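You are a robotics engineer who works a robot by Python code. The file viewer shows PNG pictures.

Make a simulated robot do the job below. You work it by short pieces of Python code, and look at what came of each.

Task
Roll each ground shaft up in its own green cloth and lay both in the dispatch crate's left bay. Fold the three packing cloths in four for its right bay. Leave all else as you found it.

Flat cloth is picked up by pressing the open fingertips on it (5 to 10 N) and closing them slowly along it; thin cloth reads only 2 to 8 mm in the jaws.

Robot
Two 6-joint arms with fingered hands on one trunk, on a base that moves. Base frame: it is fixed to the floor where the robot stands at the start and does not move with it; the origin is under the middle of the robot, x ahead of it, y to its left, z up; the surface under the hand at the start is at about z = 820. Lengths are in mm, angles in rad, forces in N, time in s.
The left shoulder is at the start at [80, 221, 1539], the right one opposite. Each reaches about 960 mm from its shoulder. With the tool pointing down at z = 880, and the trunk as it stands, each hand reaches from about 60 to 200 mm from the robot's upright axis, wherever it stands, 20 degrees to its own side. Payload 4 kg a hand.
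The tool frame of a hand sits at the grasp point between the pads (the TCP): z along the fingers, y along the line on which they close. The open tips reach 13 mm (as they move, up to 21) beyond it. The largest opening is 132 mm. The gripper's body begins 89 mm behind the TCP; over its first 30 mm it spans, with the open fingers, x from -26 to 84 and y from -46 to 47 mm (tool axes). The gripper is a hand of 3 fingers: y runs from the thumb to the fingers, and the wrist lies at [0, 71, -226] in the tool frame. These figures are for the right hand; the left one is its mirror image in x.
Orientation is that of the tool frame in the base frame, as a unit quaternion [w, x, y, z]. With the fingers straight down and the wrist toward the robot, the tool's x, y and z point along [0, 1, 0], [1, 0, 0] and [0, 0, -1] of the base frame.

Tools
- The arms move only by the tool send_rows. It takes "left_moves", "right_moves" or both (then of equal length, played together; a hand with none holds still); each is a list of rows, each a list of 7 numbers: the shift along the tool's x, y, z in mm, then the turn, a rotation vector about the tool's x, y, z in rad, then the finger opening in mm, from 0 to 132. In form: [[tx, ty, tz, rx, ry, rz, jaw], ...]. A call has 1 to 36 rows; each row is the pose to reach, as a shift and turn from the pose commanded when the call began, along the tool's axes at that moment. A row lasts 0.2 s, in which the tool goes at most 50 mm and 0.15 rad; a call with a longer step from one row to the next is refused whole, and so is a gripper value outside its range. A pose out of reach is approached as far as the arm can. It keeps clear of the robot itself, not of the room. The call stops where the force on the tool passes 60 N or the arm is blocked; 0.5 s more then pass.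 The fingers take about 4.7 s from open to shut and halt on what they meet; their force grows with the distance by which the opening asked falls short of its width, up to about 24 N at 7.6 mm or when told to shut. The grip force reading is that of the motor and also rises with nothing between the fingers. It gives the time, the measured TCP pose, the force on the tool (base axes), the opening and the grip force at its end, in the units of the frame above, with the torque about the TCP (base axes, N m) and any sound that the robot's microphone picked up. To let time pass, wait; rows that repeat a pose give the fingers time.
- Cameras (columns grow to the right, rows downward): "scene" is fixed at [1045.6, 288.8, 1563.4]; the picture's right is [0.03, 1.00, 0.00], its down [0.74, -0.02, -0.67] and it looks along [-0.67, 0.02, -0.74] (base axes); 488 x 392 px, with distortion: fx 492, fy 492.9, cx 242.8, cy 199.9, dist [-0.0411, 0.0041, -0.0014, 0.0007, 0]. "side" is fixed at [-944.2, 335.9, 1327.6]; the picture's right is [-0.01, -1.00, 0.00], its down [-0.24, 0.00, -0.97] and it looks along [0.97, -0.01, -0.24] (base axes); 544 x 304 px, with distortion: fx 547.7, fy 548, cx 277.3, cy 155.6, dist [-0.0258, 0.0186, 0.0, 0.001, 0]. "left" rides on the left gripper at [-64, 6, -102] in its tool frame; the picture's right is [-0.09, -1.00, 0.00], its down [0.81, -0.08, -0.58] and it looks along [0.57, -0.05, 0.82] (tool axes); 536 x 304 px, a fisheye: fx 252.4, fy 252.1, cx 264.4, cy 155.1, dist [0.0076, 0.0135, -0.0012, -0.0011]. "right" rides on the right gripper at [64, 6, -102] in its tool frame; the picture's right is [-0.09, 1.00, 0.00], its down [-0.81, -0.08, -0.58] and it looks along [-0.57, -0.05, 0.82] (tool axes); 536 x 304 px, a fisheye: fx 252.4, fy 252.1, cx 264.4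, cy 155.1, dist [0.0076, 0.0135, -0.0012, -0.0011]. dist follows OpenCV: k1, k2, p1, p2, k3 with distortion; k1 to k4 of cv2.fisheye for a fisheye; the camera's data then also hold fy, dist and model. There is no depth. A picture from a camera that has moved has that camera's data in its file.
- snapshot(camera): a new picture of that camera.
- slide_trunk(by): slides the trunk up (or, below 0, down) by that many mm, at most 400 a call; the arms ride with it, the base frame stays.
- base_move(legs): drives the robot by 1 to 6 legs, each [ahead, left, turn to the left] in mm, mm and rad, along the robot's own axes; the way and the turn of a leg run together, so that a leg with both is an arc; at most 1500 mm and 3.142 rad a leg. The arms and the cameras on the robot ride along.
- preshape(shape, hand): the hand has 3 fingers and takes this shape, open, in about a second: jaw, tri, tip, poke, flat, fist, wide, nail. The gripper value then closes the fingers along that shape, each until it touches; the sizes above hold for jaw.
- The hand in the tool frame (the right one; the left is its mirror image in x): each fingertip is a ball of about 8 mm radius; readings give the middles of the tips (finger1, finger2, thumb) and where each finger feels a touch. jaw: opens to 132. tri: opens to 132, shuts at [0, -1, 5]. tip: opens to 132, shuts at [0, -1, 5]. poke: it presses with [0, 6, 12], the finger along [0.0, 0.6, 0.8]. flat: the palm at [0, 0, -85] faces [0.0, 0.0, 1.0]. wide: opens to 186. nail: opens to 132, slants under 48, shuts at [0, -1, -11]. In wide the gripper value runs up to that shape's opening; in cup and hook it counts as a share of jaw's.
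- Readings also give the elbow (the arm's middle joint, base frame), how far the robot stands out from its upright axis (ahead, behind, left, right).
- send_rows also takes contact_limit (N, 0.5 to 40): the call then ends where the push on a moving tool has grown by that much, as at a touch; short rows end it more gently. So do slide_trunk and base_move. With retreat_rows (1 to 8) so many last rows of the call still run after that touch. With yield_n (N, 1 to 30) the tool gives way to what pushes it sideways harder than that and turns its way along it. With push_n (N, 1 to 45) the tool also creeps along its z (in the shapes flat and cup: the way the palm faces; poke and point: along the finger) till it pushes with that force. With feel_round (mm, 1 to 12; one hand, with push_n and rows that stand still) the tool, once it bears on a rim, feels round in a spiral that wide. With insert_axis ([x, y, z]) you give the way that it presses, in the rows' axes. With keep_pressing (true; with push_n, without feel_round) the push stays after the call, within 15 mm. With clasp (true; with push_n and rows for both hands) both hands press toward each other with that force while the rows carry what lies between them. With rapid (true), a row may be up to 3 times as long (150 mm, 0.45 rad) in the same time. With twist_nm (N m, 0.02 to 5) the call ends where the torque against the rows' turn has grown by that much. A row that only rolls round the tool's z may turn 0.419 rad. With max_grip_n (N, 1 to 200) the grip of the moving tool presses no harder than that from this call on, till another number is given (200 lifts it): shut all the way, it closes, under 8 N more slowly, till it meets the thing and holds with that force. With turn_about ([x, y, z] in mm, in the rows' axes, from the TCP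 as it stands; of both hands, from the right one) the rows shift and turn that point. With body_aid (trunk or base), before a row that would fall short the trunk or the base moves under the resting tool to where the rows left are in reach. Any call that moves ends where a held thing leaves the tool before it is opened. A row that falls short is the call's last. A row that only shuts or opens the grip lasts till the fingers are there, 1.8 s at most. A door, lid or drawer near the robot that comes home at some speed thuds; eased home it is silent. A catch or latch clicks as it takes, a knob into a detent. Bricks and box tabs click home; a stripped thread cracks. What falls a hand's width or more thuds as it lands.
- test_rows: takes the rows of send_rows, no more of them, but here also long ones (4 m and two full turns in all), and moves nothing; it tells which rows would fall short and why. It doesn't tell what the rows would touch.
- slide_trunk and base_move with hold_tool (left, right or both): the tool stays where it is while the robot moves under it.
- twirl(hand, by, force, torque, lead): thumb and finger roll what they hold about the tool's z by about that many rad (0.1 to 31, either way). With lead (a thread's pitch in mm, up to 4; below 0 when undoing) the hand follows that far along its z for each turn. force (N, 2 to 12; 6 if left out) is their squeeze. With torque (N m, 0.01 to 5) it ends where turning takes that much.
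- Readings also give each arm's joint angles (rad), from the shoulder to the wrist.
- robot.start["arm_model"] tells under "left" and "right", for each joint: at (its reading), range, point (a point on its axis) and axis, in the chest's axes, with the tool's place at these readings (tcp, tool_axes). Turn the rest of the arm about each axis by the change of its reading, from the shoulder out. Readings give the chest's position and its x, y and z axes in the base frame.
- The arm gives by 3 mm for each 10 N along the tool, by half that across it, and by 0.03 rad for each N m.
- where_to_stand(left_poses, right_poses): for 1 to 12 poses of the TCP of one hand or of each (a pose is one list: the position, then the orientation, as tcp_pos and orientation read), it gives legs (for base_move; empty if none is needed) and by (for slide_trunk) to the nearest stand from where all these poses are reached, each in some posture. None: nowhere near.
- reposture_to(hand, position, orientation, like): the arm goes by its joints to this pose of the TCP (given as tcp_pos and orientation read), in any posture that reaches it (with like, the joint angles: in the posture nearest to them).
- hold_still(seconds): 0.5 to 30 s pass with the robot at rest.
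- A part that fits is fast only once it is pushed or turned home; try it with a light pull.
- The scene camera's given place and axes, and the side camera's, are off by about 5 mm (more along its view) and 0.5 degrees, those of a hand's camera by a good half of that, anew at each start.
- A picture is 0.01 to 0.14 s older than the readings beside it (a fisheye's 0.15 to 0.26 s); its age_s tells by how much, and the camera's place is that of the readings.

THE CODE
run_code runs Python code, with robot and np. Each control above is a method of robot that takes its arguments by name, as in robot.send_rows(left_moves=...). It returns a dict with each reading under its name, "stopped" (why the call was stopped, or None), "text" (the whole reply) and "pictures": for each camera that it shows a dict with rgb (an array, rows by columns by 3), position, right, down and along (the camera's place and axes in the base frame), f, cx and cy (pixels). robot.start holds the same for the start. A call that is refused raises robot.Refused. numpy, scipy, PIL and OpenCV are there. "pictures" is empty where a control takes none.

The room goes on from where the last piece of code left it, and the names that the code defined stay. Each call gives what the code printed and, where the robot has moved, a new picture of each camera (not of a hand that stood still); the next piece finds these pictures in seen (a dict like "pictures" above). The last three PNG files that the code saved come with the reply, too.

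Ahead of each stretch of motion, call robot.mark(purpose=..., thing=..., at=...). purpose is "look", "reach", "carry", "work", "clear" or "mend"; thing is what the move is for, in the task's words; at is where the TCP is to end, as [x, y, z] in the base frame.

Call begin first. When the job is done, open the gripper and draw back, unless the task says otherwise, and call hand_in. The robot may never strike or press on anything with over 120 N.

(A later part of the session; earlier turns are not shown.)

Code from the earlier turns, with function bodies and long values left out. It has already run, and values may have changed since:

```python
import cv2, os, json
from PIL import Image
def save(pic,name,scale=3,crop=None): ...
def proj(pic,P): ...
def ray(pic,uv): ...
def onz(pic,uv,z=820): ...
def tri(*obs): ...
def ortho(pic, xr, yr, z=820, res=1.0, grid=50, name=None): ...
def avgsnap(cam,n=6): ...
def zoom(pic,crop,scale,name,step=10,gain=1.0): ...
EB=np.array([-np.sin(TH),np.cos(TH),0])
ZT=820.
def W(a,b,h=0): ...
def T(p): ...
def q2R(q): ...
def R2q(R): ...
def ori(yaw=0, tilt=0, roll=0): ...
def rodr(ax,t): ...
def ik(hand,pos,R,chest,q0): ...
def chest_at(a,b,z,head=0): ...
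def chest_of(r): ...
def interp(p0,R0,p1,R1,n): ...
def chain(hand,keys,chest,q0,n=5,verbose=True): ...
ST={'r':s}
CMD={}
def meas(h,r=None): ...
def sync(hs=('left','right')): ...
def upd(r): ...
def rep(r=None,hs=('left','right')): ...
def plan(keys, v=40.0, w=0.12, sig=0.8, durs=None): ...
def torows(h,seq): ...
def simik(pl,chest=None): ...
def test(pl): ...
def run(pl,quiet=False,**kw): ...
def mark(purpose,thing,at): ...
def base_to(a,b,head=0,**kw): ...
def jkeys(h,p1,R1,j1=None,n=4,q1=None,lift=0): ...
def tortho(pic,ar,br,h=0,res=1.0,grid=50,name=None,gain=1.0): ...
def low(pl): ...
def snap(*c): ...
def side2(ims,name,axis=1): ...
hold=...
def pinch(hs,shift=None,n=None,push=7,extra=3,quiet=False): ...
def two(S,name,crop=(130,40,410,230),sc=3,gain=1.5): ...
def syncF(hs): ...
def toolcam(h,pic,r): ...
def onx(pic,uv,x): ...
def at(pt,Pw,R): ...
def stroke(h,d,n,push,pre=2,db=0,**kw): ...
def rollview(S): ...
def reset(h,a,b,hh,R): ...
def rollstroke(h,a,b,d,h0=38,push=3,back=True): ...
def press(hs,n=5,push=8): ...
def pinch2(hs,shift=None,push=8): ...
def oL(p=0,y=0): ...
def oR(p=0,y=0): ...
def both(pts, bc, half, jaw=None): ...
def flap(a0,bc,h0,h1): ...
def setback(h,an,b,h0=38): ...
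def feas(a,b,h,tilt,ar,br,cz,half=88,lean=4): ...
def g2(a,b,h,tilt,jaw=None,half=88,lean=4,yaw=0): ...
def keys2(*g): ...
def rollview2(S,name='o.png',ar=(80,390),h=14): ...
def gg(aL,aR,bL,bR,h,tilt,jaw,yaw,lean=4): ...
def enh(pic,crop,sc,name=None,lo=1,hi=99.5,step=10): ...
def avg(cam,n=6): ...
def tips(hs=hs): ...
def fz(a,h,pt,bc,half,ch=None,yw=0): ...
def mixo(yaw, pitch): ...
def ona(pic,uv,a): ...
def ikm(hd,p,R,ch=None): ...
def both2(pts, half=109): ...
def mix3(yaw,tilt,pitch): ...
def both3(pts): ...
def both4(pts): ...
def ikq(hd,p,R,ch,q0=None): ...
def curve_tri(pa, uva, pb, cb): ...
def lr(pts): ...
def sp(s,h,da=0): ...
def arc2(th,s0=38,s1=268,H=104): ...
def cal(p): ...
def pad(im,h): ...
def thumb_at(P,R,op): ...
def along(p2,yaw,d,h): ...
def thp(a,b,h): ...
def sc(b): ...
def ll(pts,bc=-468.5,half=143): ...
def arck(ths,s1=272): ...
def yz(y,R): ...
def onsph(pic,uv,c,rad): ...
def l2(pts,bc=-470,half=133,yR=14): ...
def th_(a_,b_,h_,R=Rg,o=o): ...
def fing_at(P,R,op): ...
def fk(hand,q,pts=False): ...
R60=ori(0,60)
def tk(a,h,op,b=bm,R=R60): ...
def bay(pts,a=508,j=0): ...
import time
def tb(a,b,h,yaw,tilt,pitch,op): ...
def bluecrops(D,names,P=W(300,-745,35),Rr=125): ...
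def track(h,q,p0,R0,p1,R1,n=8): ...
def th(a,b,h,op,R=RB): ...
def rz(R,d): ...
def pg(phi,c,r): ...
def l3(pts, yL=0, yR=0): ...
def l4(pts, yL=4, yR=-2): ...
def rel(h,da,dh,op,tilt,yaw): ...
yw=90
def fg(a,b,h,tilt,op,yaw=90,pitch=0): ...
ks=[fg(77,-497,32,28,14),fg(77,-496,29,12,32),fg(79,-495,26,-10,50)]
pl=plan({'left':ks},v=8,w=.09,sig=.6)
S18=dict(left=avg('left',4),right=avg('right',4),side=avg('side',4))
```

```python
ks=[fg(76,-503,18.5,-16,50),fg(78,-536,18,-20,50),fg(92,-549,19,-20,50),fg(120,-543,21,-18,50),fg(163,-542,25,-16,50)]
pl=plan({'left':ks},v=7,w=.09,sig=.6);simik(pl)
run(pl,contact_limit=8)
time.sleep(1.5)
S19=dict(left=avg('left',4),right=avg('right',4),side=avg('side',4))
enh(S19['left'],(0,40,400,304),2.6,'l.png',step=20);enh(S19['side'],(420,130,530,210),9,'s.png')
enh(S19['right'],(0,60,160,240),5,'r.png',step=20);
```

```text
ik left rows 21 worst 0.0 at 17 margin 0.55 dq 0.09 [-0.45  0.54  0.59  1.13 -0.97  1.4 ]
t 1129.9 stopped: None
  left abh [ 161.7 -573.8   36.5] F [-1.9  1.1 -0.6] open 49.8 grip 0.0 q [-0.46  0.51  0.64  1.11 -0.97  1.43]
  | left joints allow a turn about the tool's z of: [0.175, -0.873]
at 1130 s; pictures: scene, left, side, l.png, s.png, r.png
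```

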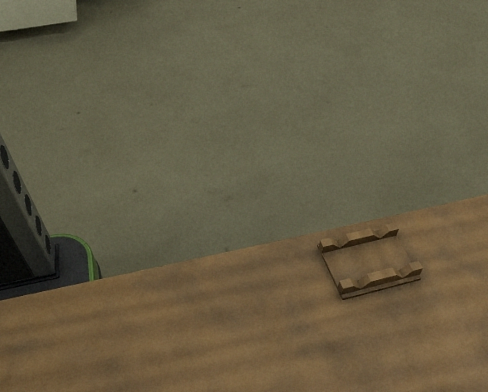

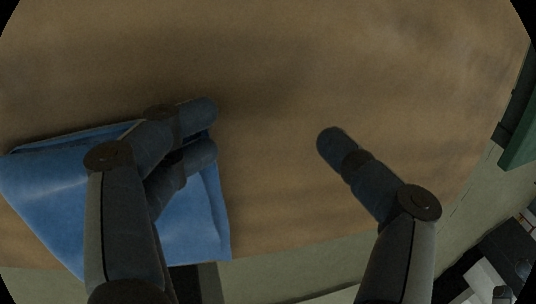

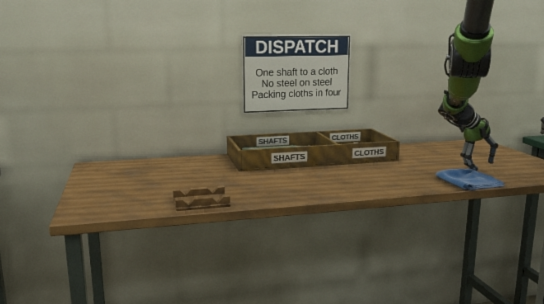

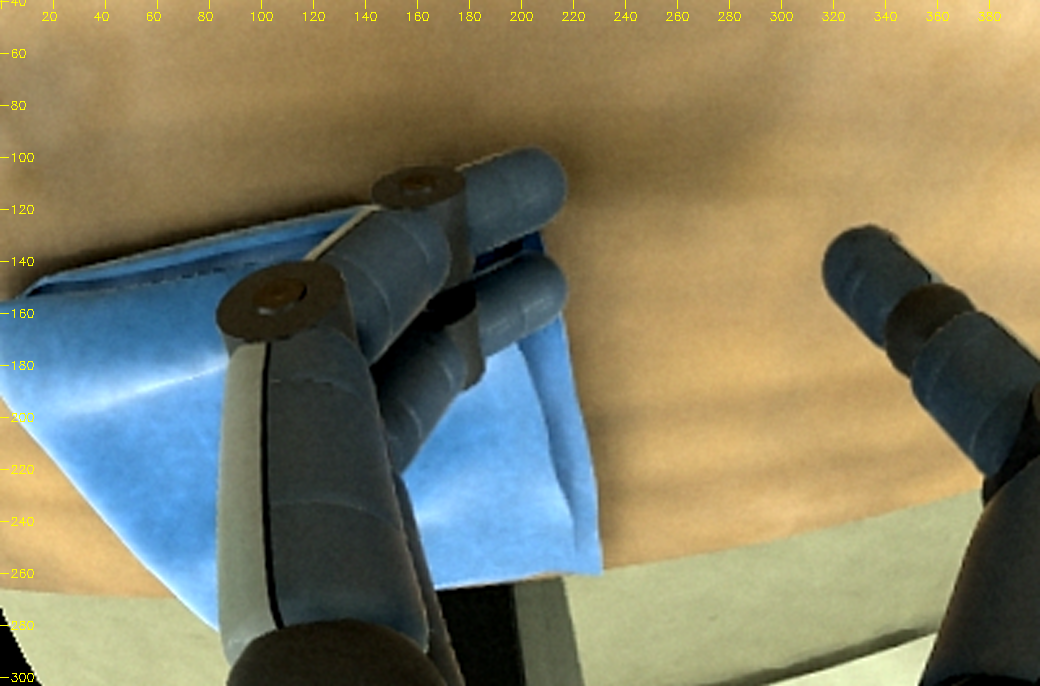

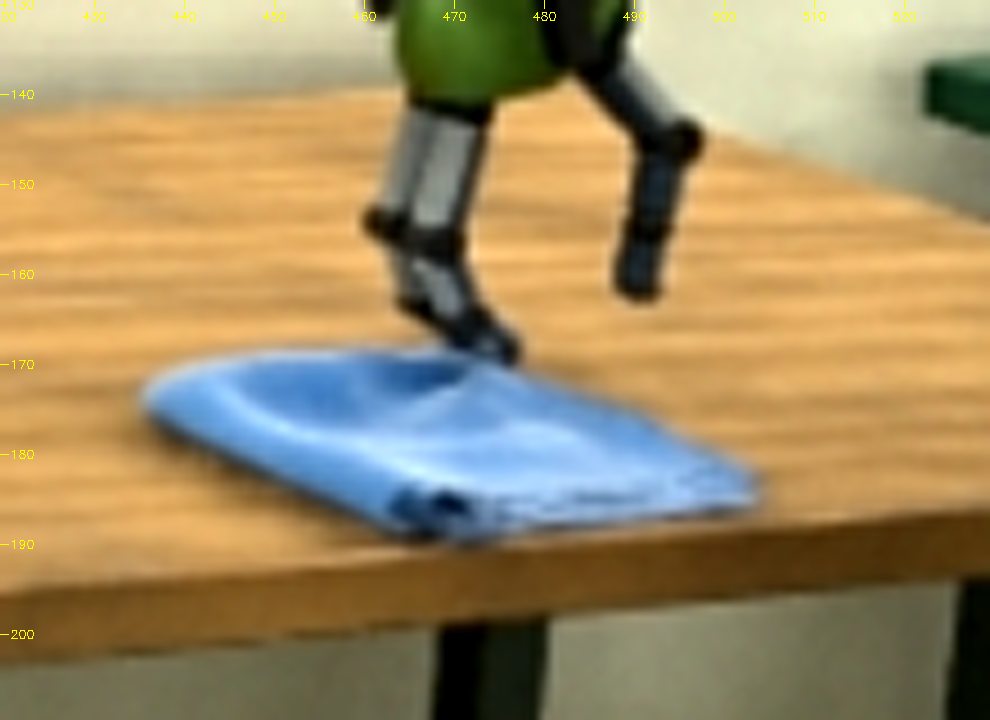

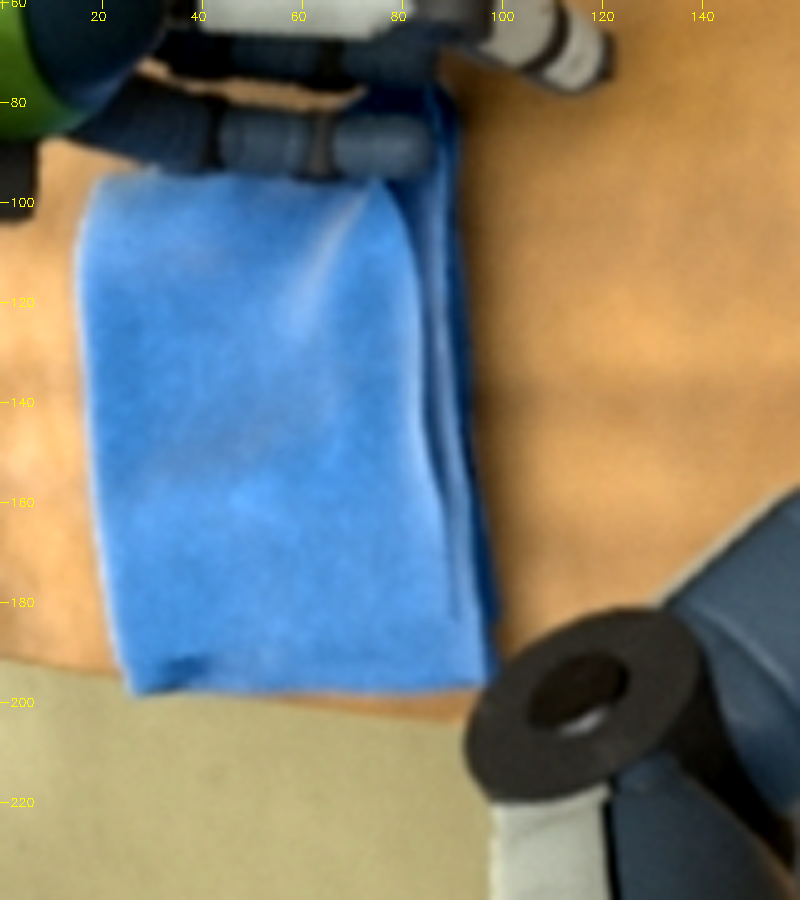

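```python
mark('reach','blue packing cloth (folded)',W(85,-478,22))
ks=[(W(158,-562,64),ori(90,-12),46),(W(100,-485,85),ori(90,-1),36)]
pl=plan({'left':ks},v=[12,20],w=.09,sig=.7);simik(pl)
run(pl)
time.sleep(1)
S20=dict(left=avg('left',4),right=avg('right',4),side=avg('side',4))
side2([tortho(S20['left'],(-30,190),(-590,-370),h=12,res=.35,gain=1.5,grid=20),tortho(S20['right'],(-30,190),(-590,-370),h=12,res=.35,gain=1.5,grid=20)],'o.png')
enh(S20['side'],(420,130,530,210),9,'s.png');
```

```text
ik left rows 10 worst 0.0 at 4 margin 0.59 dq 0.11 [-0.44  0.18  1.36  0.67 -1.26  1.89]
t 1132.4 stopped: None
  left abh [  98.6 -485.3   83.6] F [-1.4  0.4 -0.6] open 37.0 grip 0.0 q [-0.45  0.17  1.37  0.66 -1.26  1.9 ]
  | left joints allow a turn about the tool's z of: [1.571, -0.873]
at 1132 s; pictures: scene, left, side, o.png, s.png
```

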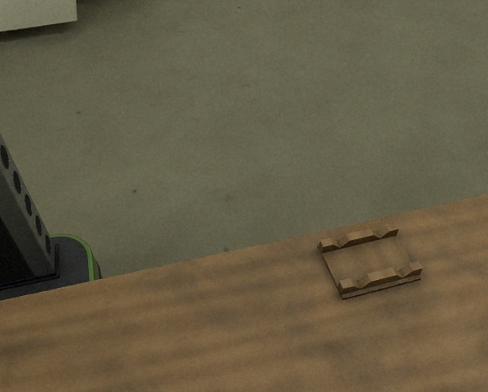

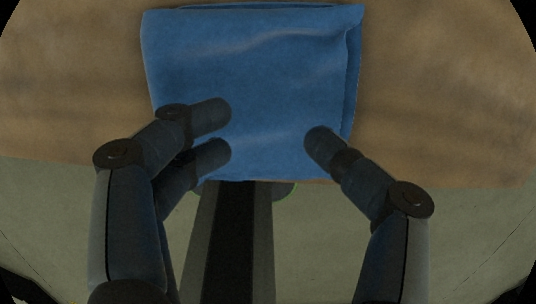

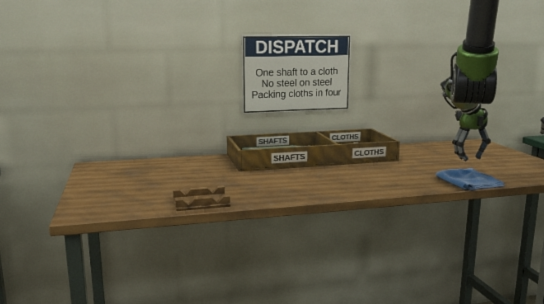

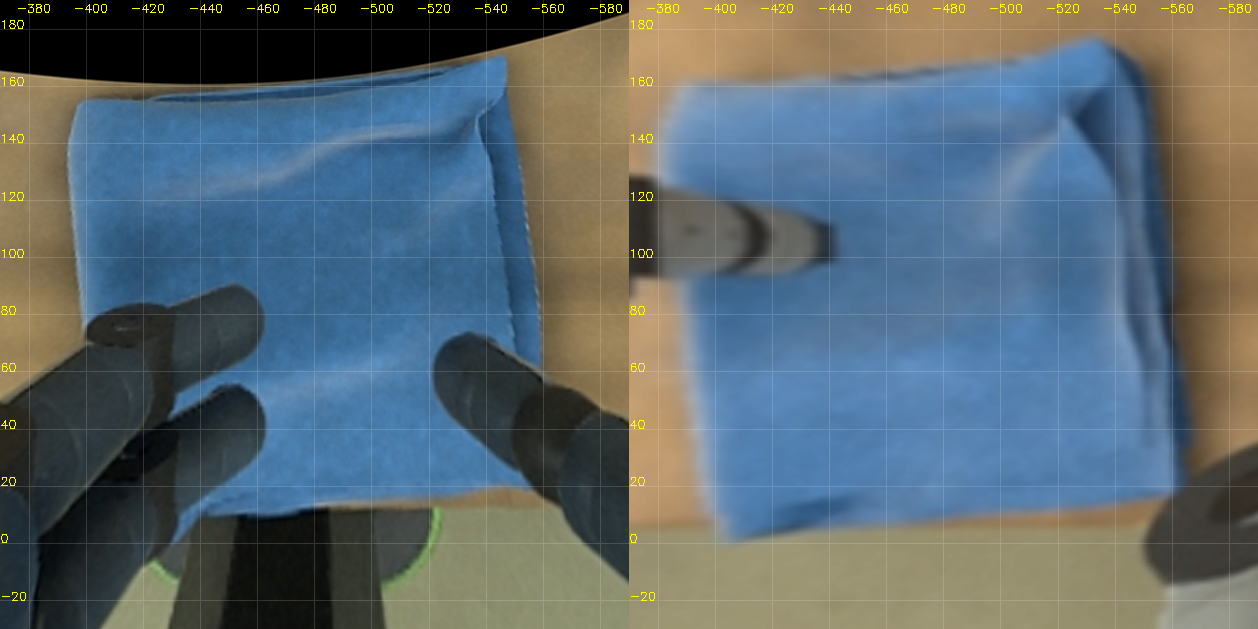

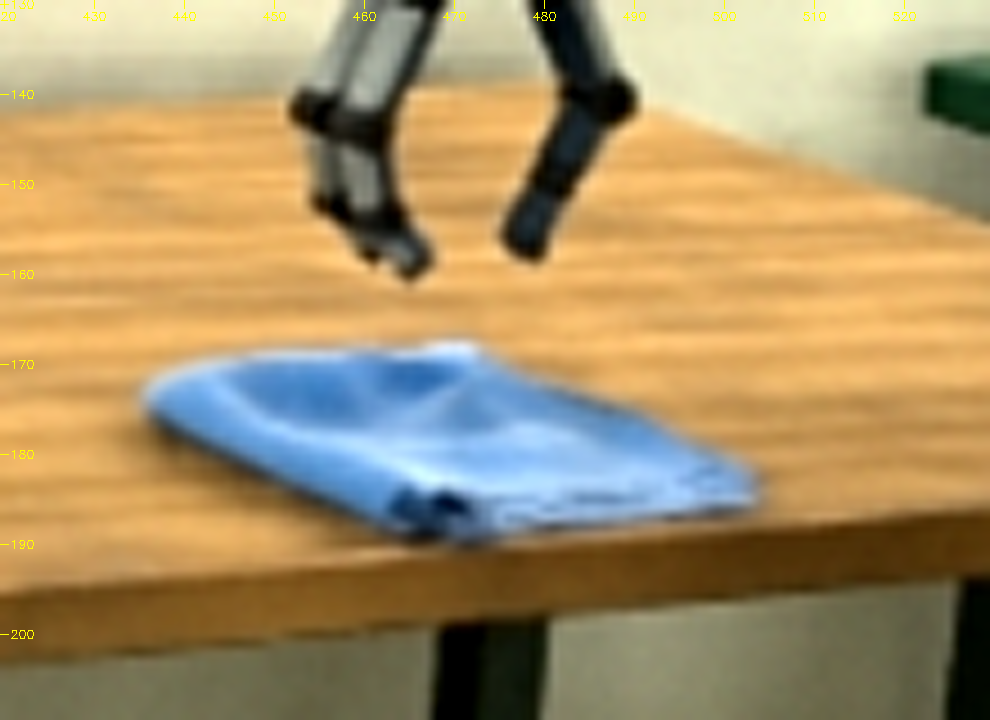

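```python
pl=plan({'left':[(W(90,-479,24),ori(92,-1),36)]},v=14,w=.09,sig=.5);run(pl,quiet=True)
r=run(hold(['left'],5),push_n=5);syncF(['left'])
mark('work','blue packing cloth (slide it to the edge)',W(44,-479,19))
p=T(CMD['left'][0]);print(p)
pl=plan({'left':[(W(p[0]-47,p[1],p[2]),ori(86,-1),36)]},v=6,w=.09,sig=.6)
r=run(pl,push_n=5)
S21=dict(left=avg('left',4),right=avg('right',4),side=avg('side',4))
side2([tortho(S21['left'],(-70,150),(-590,-370),h=8,res=.35,gain=1.5,grid=20),tortho(S21['right'],(-70,150),(-590,-370),h=8,res=.35,gain=1.5,grid=20)],'o.png')
enh(S21['side'],(420,130,530,210),9,'s.png');
```

```text
t 1135.4 stopped: None
  left abh [  88.6 -479.3   17.1] F [-3.8  0.8  8.1] open 37.0 grip 0.0 q [-0.45  0.18  1.16  0.71 -1.08  1.79]
  | left_mean force: [-2.36, -0.07, 1.97] | right_mean force: [-2.63, 1.59, -2.74] | left joints allow a turn about the tool's z of: [5.236, -0.873]
[  89.20257875 -479.43649403   14.66717906]
t 1138.2 stopped: None
  left abh [  43.6 -479.    17.3] F [0.8 0.3 5. ] open 36.8 grip 0.1 q [-0.49  0.08  1.29  0.71 -1.14  1.76]
  | left joints allow a turn about the tool's z of: [5.061, -0.873]
at 1138 s; pictures: scene, left, side, o.png, s.png
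```

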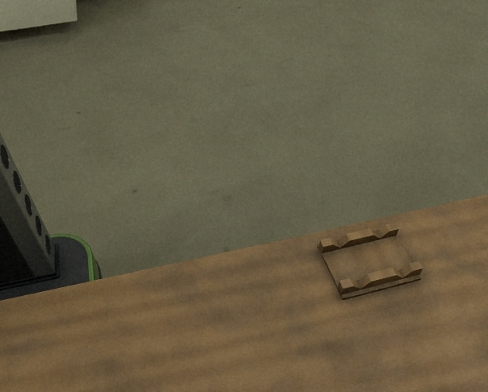

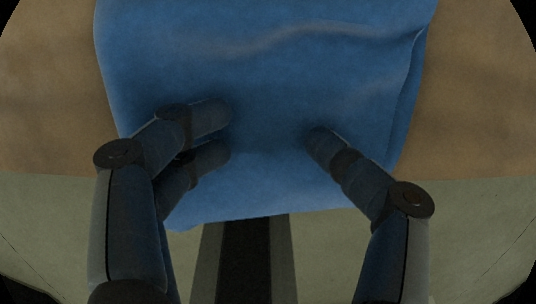

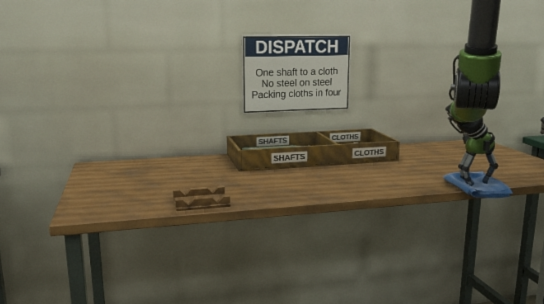

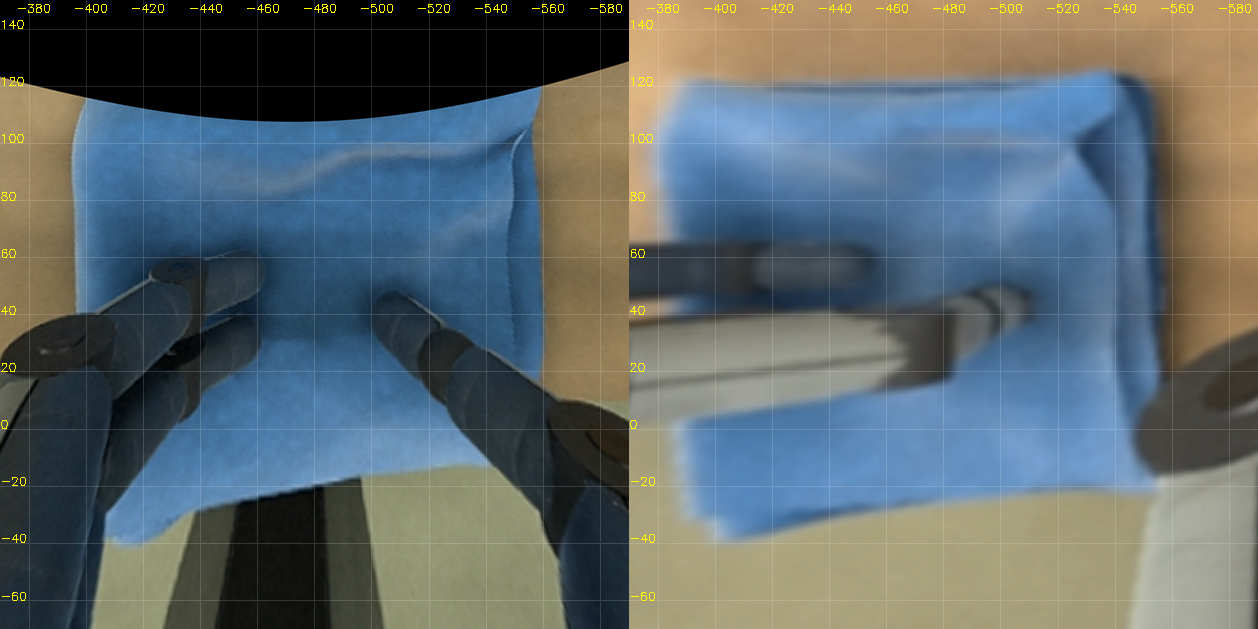

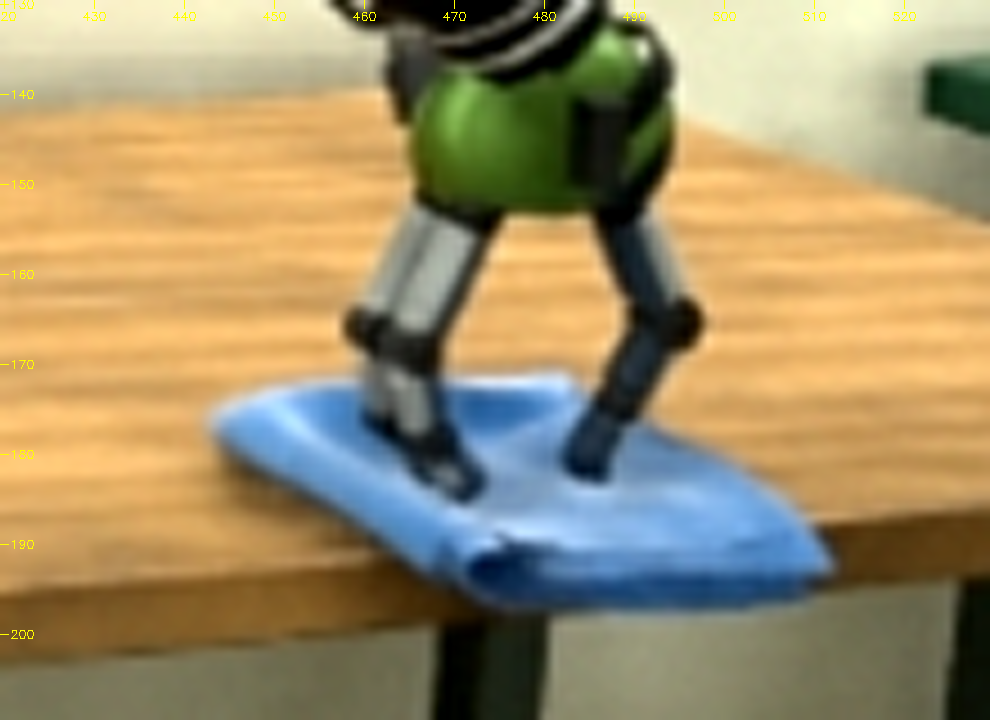

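```python
bm=-493
def tk(a,h,op,b=None,R=R60): return (thumb_at(W(a,bm if b is None else b,h),R,op),R,op)
mark('reach','blue packing cloth (folded)',W(-36,bm,2))
ks=[(W(36,-480,52),mix3(82,0,6),38),(W(8,-486,82),mix3(55,12,26),44),(W(-36,bm,66),mix3(12,50,7),50),tk(-58,-5,52),tk(-52,-32,52)]
pl=plan({'left':ks},v=[16,25,30,25,16],w=.12)
simik(pl);r=test(pl)
if 'short' not in r['text']:
    run(pl)
    time.sleep(1)
    S22=dict(left=avg('left',4),side=avg('side',3))
    enh(S22['left'],(120,0,420,304),3.2,'l.png',step=20)
    enh(S22['side'],(420,140,544,240),8,'s.png');
```

```text
ik left rows 21 worst 0.0 at 20 margin 0.65 dq 0.09 [-1.2  -0.12  1.29 -0.37 -1.07  1.36]
every row is in reach
left fingertips at the last pose, as now bent (base frame): [[638.0, -368.0, 837.0], [632.0, -344.0, 837.0], [608.0, -363.0, 791.0]]
t 1143.2 stopped: None
  left abh [ -40.6 -493.1   -3. ] F [-1.3 -1.4  0.4] open 52.0 grip 0.0 q [-1.22 -0.12  1.29 -0.37 -1.07  1.38]
  | left joints allow a turn about the tool's z of: [2.094, -0.873]
at 1143 s; pictures: scene, left, side, l.png, s.png
```

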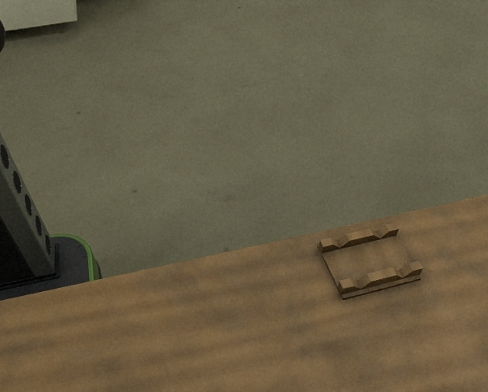

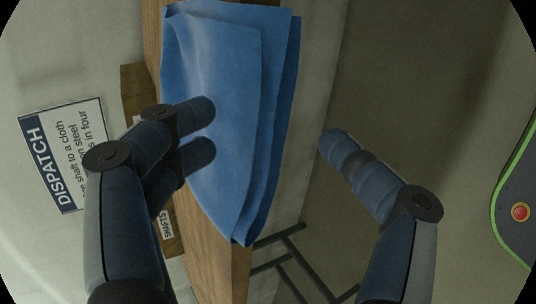

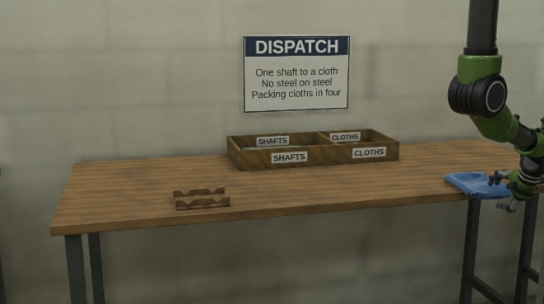

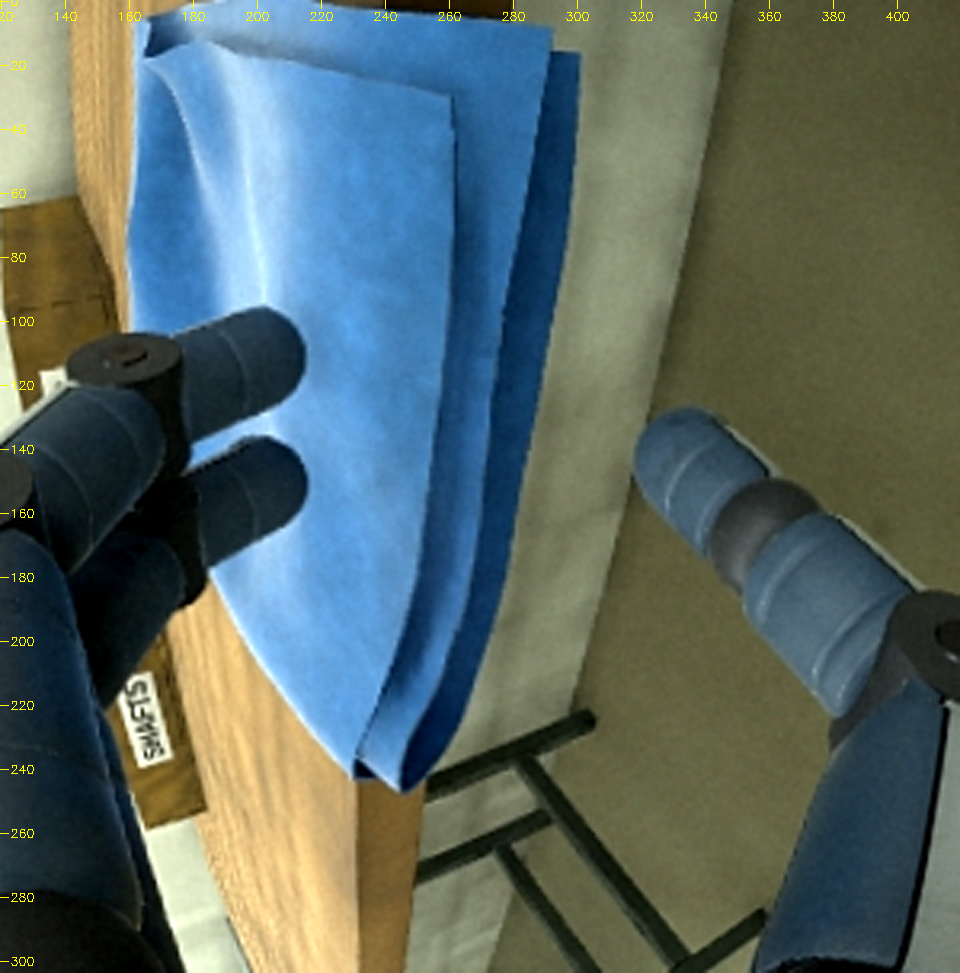

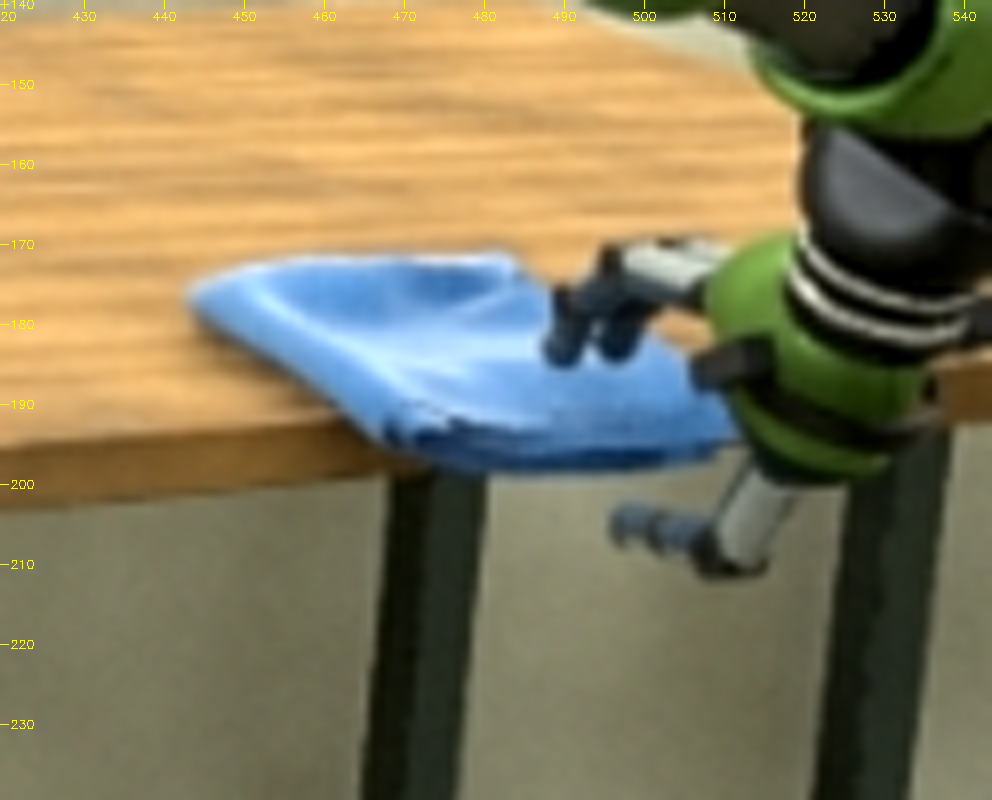

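```python
mark('reach','blue packing cloth (folded)',thumb_at(W(0,bm,12),R60,0))
keys=[tk(-12.5,-31,52),tk(-11,-8,36),tk(-8,6,20),tk(0,13,0)]
pl=plan({'left':keys},v=[12,8,6,5],w=.12,sig=.5)
pl['left']+= [pl['left'][-1]]*3
run(pl,contact_limit=12)
print(ST['r']['left_fingertips'])
if not ST['r']['stopped']:
    mark('carry','blue packing cloth (folded)',W(508,-200,58))
    pl=plan({'left':[(W(3,bm,25),R60,0),(W(6,bm,34),R60,0)]},v=[3,4],sig=.4)
    pl['left']+=[pl['left'][-1]]*2
    run(pl);print(ST['r']['left_fingertips'])
S22=dict(left=avg('left',4),side=avg('side',3))
enh(S22['left'],(150,0,450,304),3.2,'l.png',step=20)
enh(S22['side'],(420,140,544,240),8,'s.png');
```

```text
t 1148.6 stopped: None
  left abh [  -3.9 -492.5   16.3] F [-10.3  -0.8   2.4] open 15.5 grip 4.8 q [-1.1  -0.11  1.34 -0.33 -1.09  1.23]
  | left_mean force: [-9.61, -3.2, 2.32] | left_touch: [-, -, [-0.9, -12.1, 12.0]] | right_mean force: [-2.52, 1.58, -2.72] | left joints allow a turn about the tool's z of: [4.712, -1.047]
[[-12.7, 12.6, 3.0], [11.3, 11.9, 3.8], [-0.6, -12.0, 2.0]]
t 1150.9 stopped: None
  left abh [   4.2 -492.8   31.2] F [-0.8 -1.3  0.1] open 8.2 grip 14.4 q [-1.08 -0.12  1.4  -0.33 -1.13  1.2 ]
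  | left_mean force: [-0.72, -1.32, -0.17] | right_mean force: [-2.8, 1.28, -2.74] | left joints allow a turn about the tool's z of: [4.712, -1.047]
[[-11.9, 10.8, 3.3], [12.3, 9.2, 4.4], [0.4, -9.3, 2.2]]
at 1151 s; pictures: scene, left, side, l.png, s.png
```

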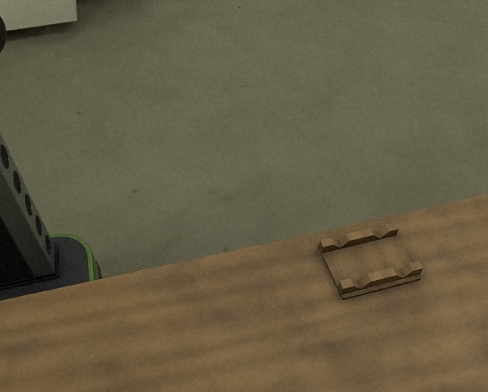

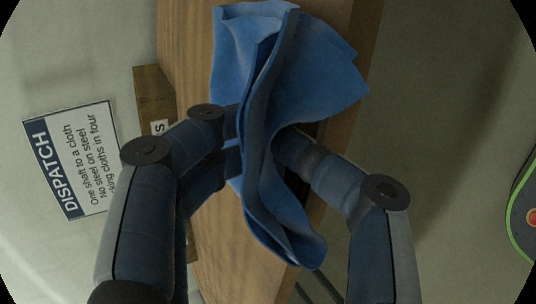

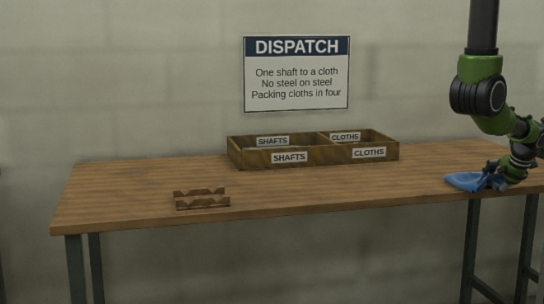

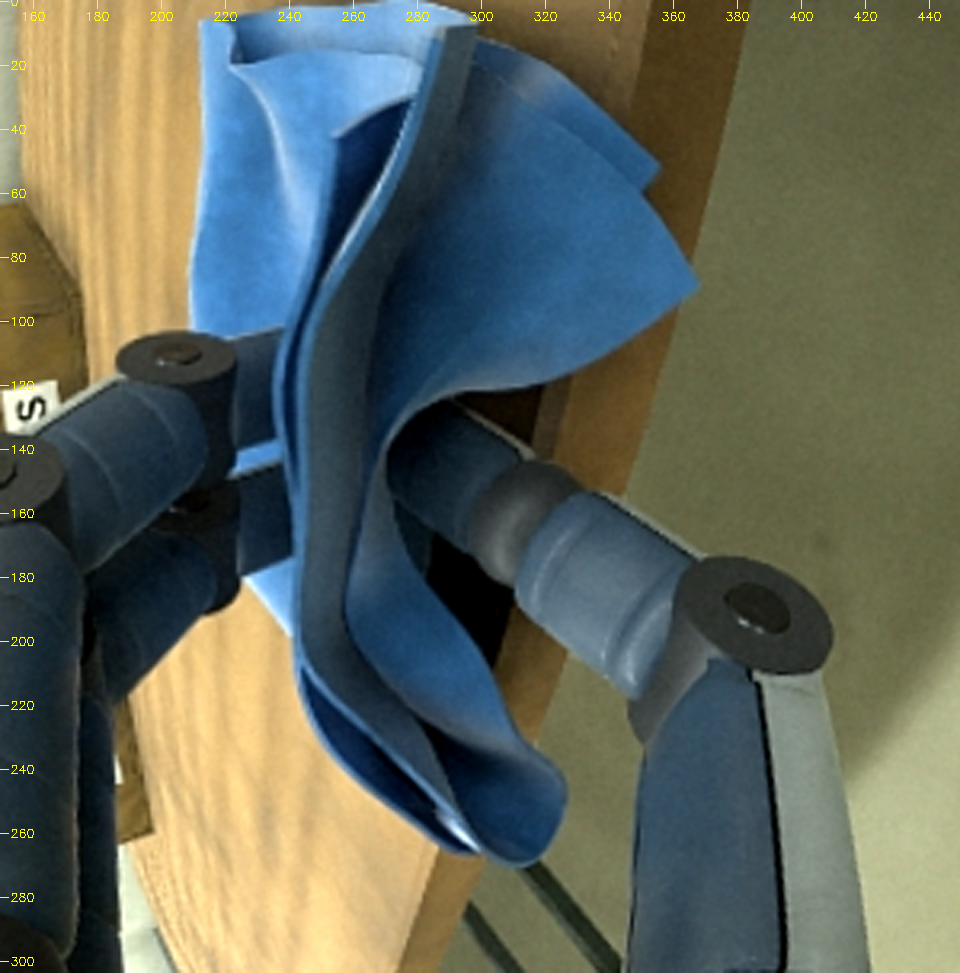

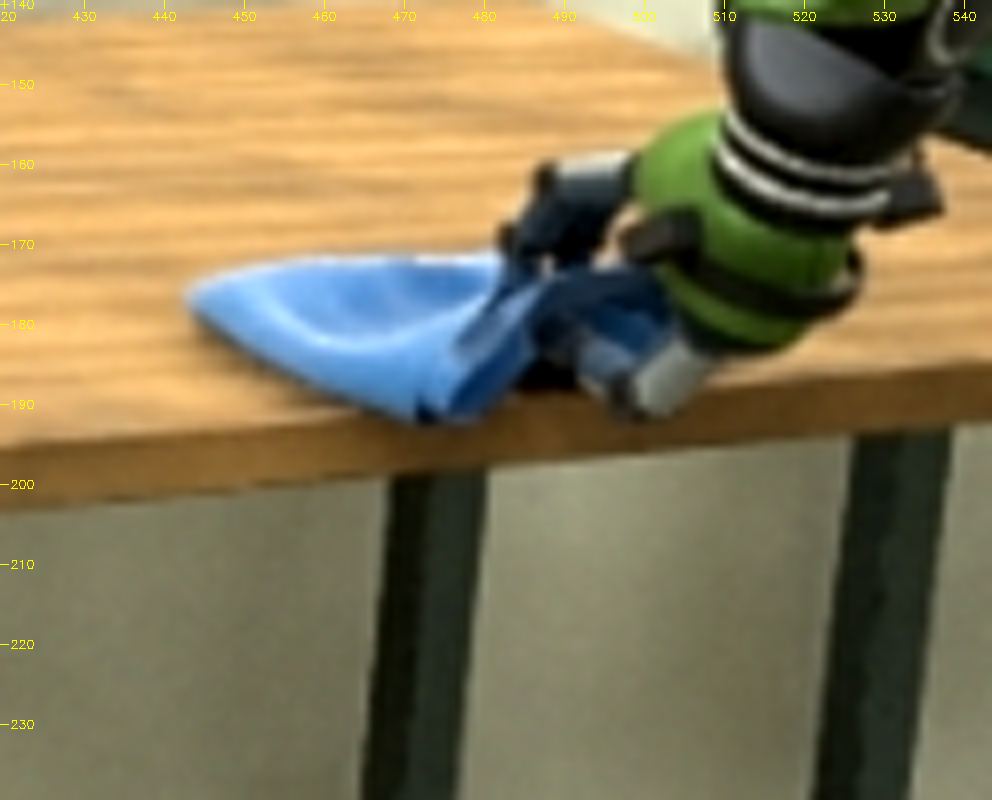

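```python
keys=[(W(22,bm,72),ori(0,54),0),(W(56,bm,126),ori(0,44),0),(W(98,-484,183),mix3(14,32,6),0),(W(148,-425,245),mix3(52,12,14),0),(W(185,-335,280),mix3(90,-8,14),0)]
pl=plan({'left':keys},v=[14,18,22,25,25],w=.09)
simik(pl);r=test(pl)
if 'short' not in r['text']:
    run(pl)
    time.sleep(2)
    S23=dict(left=avg('left',4),side=avg('side',3),right=avg('right',3))
    enh(S23['left'],(150,0,450,304),3.2,'l.png',step=20)
    enh(S23['side'],(360,20,500,200),5,'s.png');
```

```text
ik left rows 29 worst 0.0 at 4 margin 0.12 dq 0.08 [-0.03  0.22  1.83  0.84 -1.71  1.77]
every row is in reach
left fingertips at the last pose, as now bent (base frame): [[810.0, -140.0, 1092.0], [787.0, -146.0, 1087.0], [802.0, -161.0, 1094.0]]
t 1157.9 stopped: None
  left abh [ 184.4 -333.3  275. ] F [-1.6  0.2 -0.6] open 7.8 grip 23.9 q [-0.03  0.2   1.85  0.85 -1.7   1.77]
  | left joints allow a turn about the tool's z of: [0.349, -1.222]
at 1158 s; pictures: scene, left, side, l.png, s.png
```

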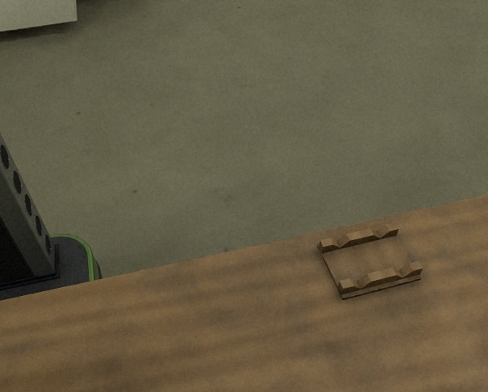

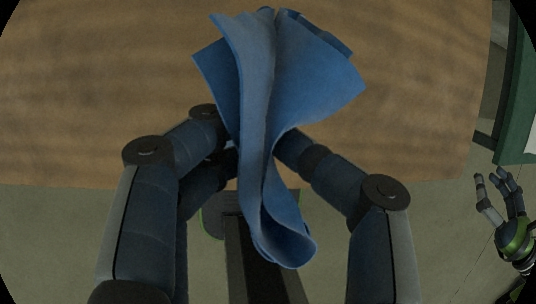

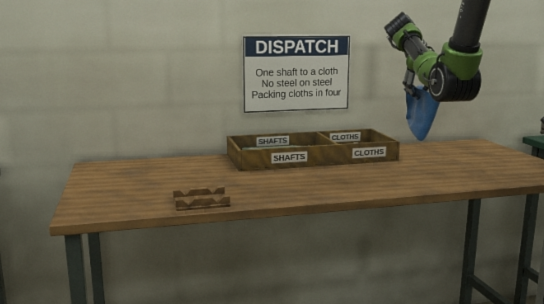

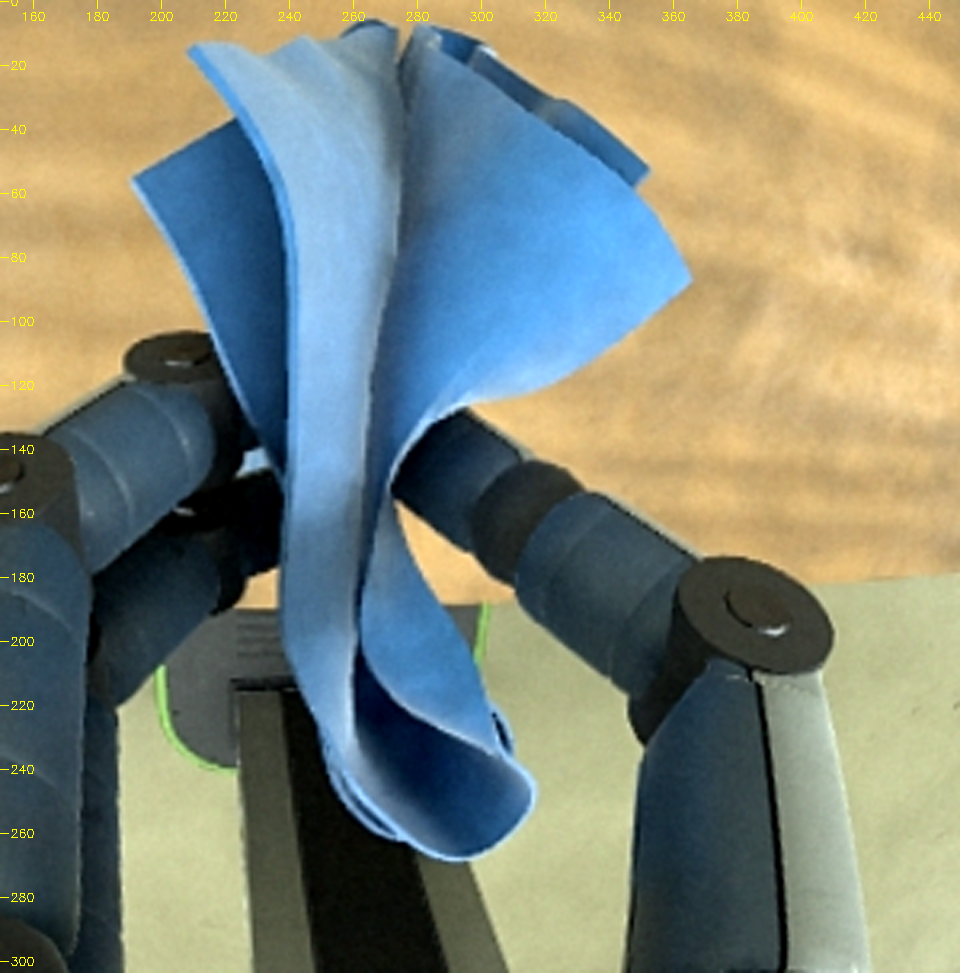

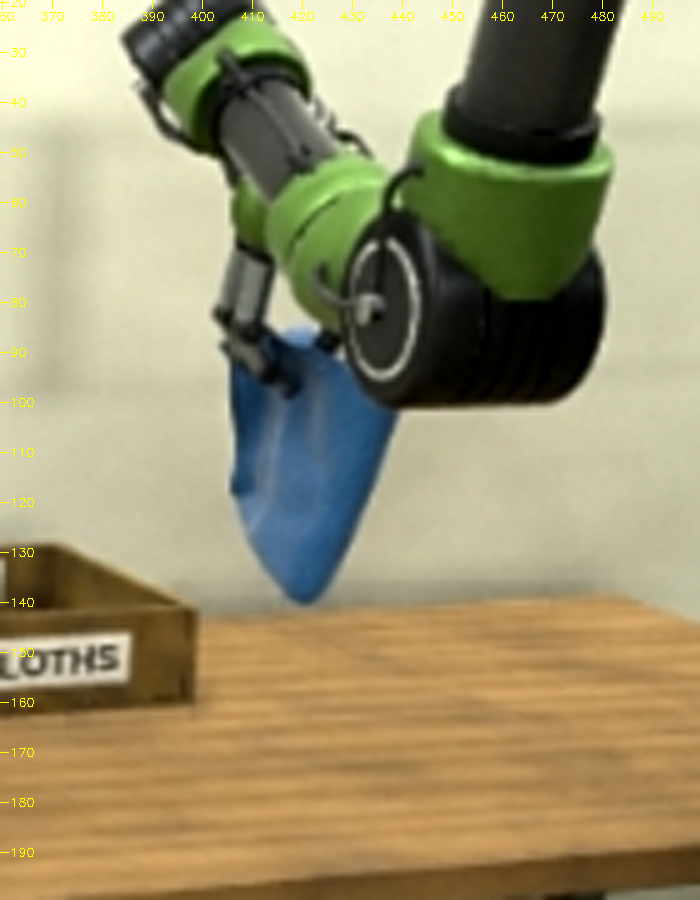

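```python
def onb(pic,uv,b):
    r=ray(pic,uv);o=pic['position'];t=(b-T(o)[1])/(r@EB);return T(o+r*t).round(0)
sd=cal(S23['side'])
print('tcp',proj(sd,meas('left')[0]).round(1))
for nm,uv in [('lowest',(420.5,140)),('far low',(406.5,118)),('far low2',(410,129)),('near top',(439,101)),('far top',(406,95))]:
    print(nm,[onb(sd,uv,b) for b in(-320,-335,-350)])
Image.fromarray(cv2.resize(np.clip(S23['right']['rgb']*1.3,0,255).astype(np.uint8),None,fx=2,fy=2,interpolation=cv2.INTER_CUBIC)).save('r.png')
enh(S23['side'],(395,75,450,150),12,'s.png',step=5)
for uv in [(275,7),(209,15),(191,56),(365,87),(352,52),(292,268)]:
    print(uv,[T(onz(S23['left'],uv,ZT+h)).round(0) for h in (150,200,250,300)])
```

```text
tcp [418.5  93.6]
lowest [array([ 130., -320.,  135.]), array([ 156., -335.,  128.]), array([ 183., -350.,  122.])]
far low [array([ 230., -320.,  188.]), array([ 258., -335.,  183.]), array([ 287., -350.,  177.])]
far low2 [array([ 202., -320.,  156.]), array([ 230., -335.,  150.]), array([ 257., -350.,  144.])]
near top [array([  37., -320.,  272.]), array([  62., -335.,  268.]), array([  87., -350.,  264.])]
far top [array([ 243., -320.,  263.]), array([ 271., -335.,  259.]), array([ 299., -350.,  255.])]
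(275, 7) [array([ 274., -358.,  150.]), array([ 264., -348.,  200.]), array([ 253., -339.,  250.]), array([ 242., -329.,  300.])]
(209, 15) [array([ 263., -298.,  150.]), array([ 255., -301.,  200.]), array([ 246., -304.,  250.]), array([ 237., -307.,  300.])]
(191, 56) [array([ 225., -283.,  150.]), array([ 224., -289.,  200.]), array([ 224., -296.,  250.]), array([ 223., -302.,  300.])]
(365, 87) [array([ 206., -461.,  150.]), array([ 209., -430.,  200.]), array([ 213., -398.,  250.]), array([ 216., -367.,  300.])]
(352, 52) [array([ 240., -440.,  150.]), array([ 237., -413.,  200.]), array([ 233., -386.,  250.]), array([ 229., -359.,  300.])]
(292, 268) [array([ -44., -407.,  150.]), array([  12., -387.,  200.]), array([  68., -367.,  250.]), array([ 125., -347.,  300.])]
at 1158 s; pictures: r.png, s.png
```

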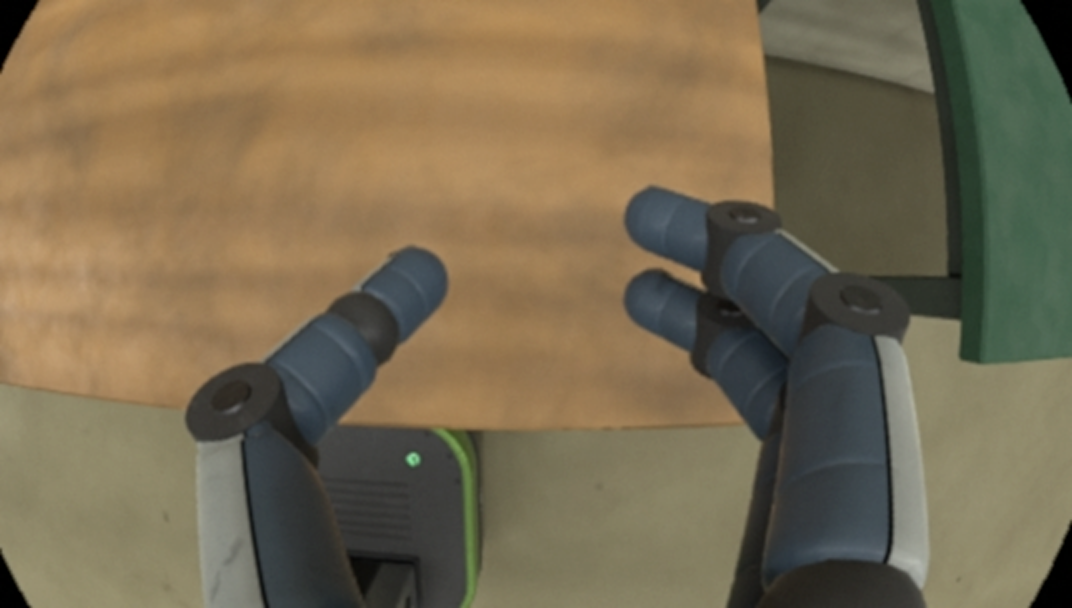

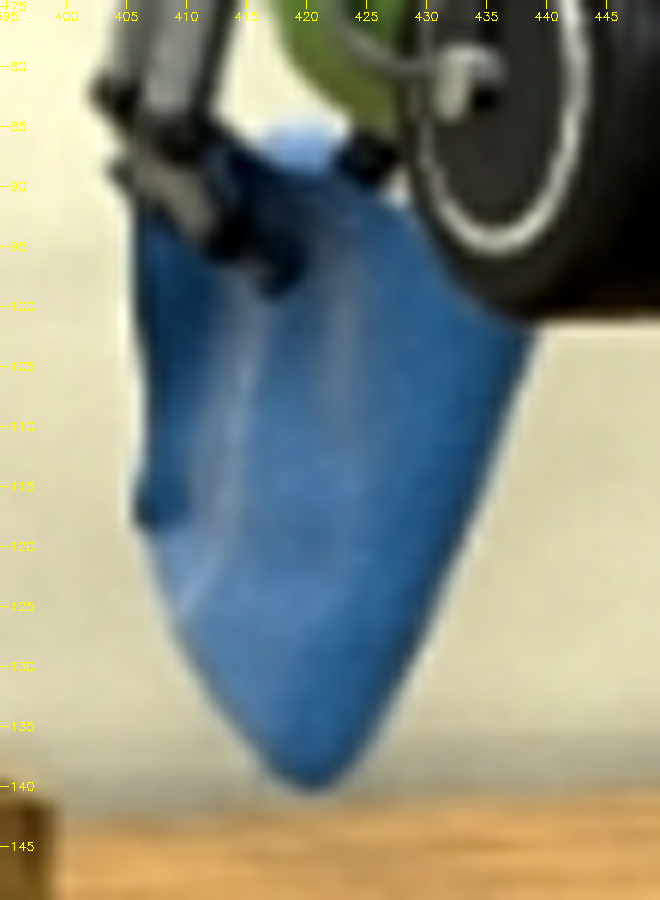

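```python
base_to(-85,-430)
time.sleep(2)
S24=dict(left=avg('left',4),side=avg('side',3))
Image.fromarray(cv2.resize(np.clip(S24['left']['rgb']*1.4,0,255).astype(np.uint8),None,fx=2,fy=2,interpolation=cv2.INTER_CUBIC)).save('l.png')
enh(S24['side'],(310,60,430,175),8,'s.png');
```

```text
t 1160.5 stopped: None
  left abh [ 477.5 -326.7  276.8] F [-1.2  1.  -0.8] open 7.8 grip 24.1 q [-0.03  0.2   1.85  0.84 -1.71  1.77]
  right abh [ 377.1 -763.4  159.7] F [-2.2  1.9 -2.9] open 43.0 grip 0.0 q [ 0.59 -0.15  1.87  0.83 -1.74  0.81]
  base ab [ -87.1 -428.8] head -0.3 chest z 1538.8
at 1161 s; pictures: scene, right, left, side, l.png, s.png
```

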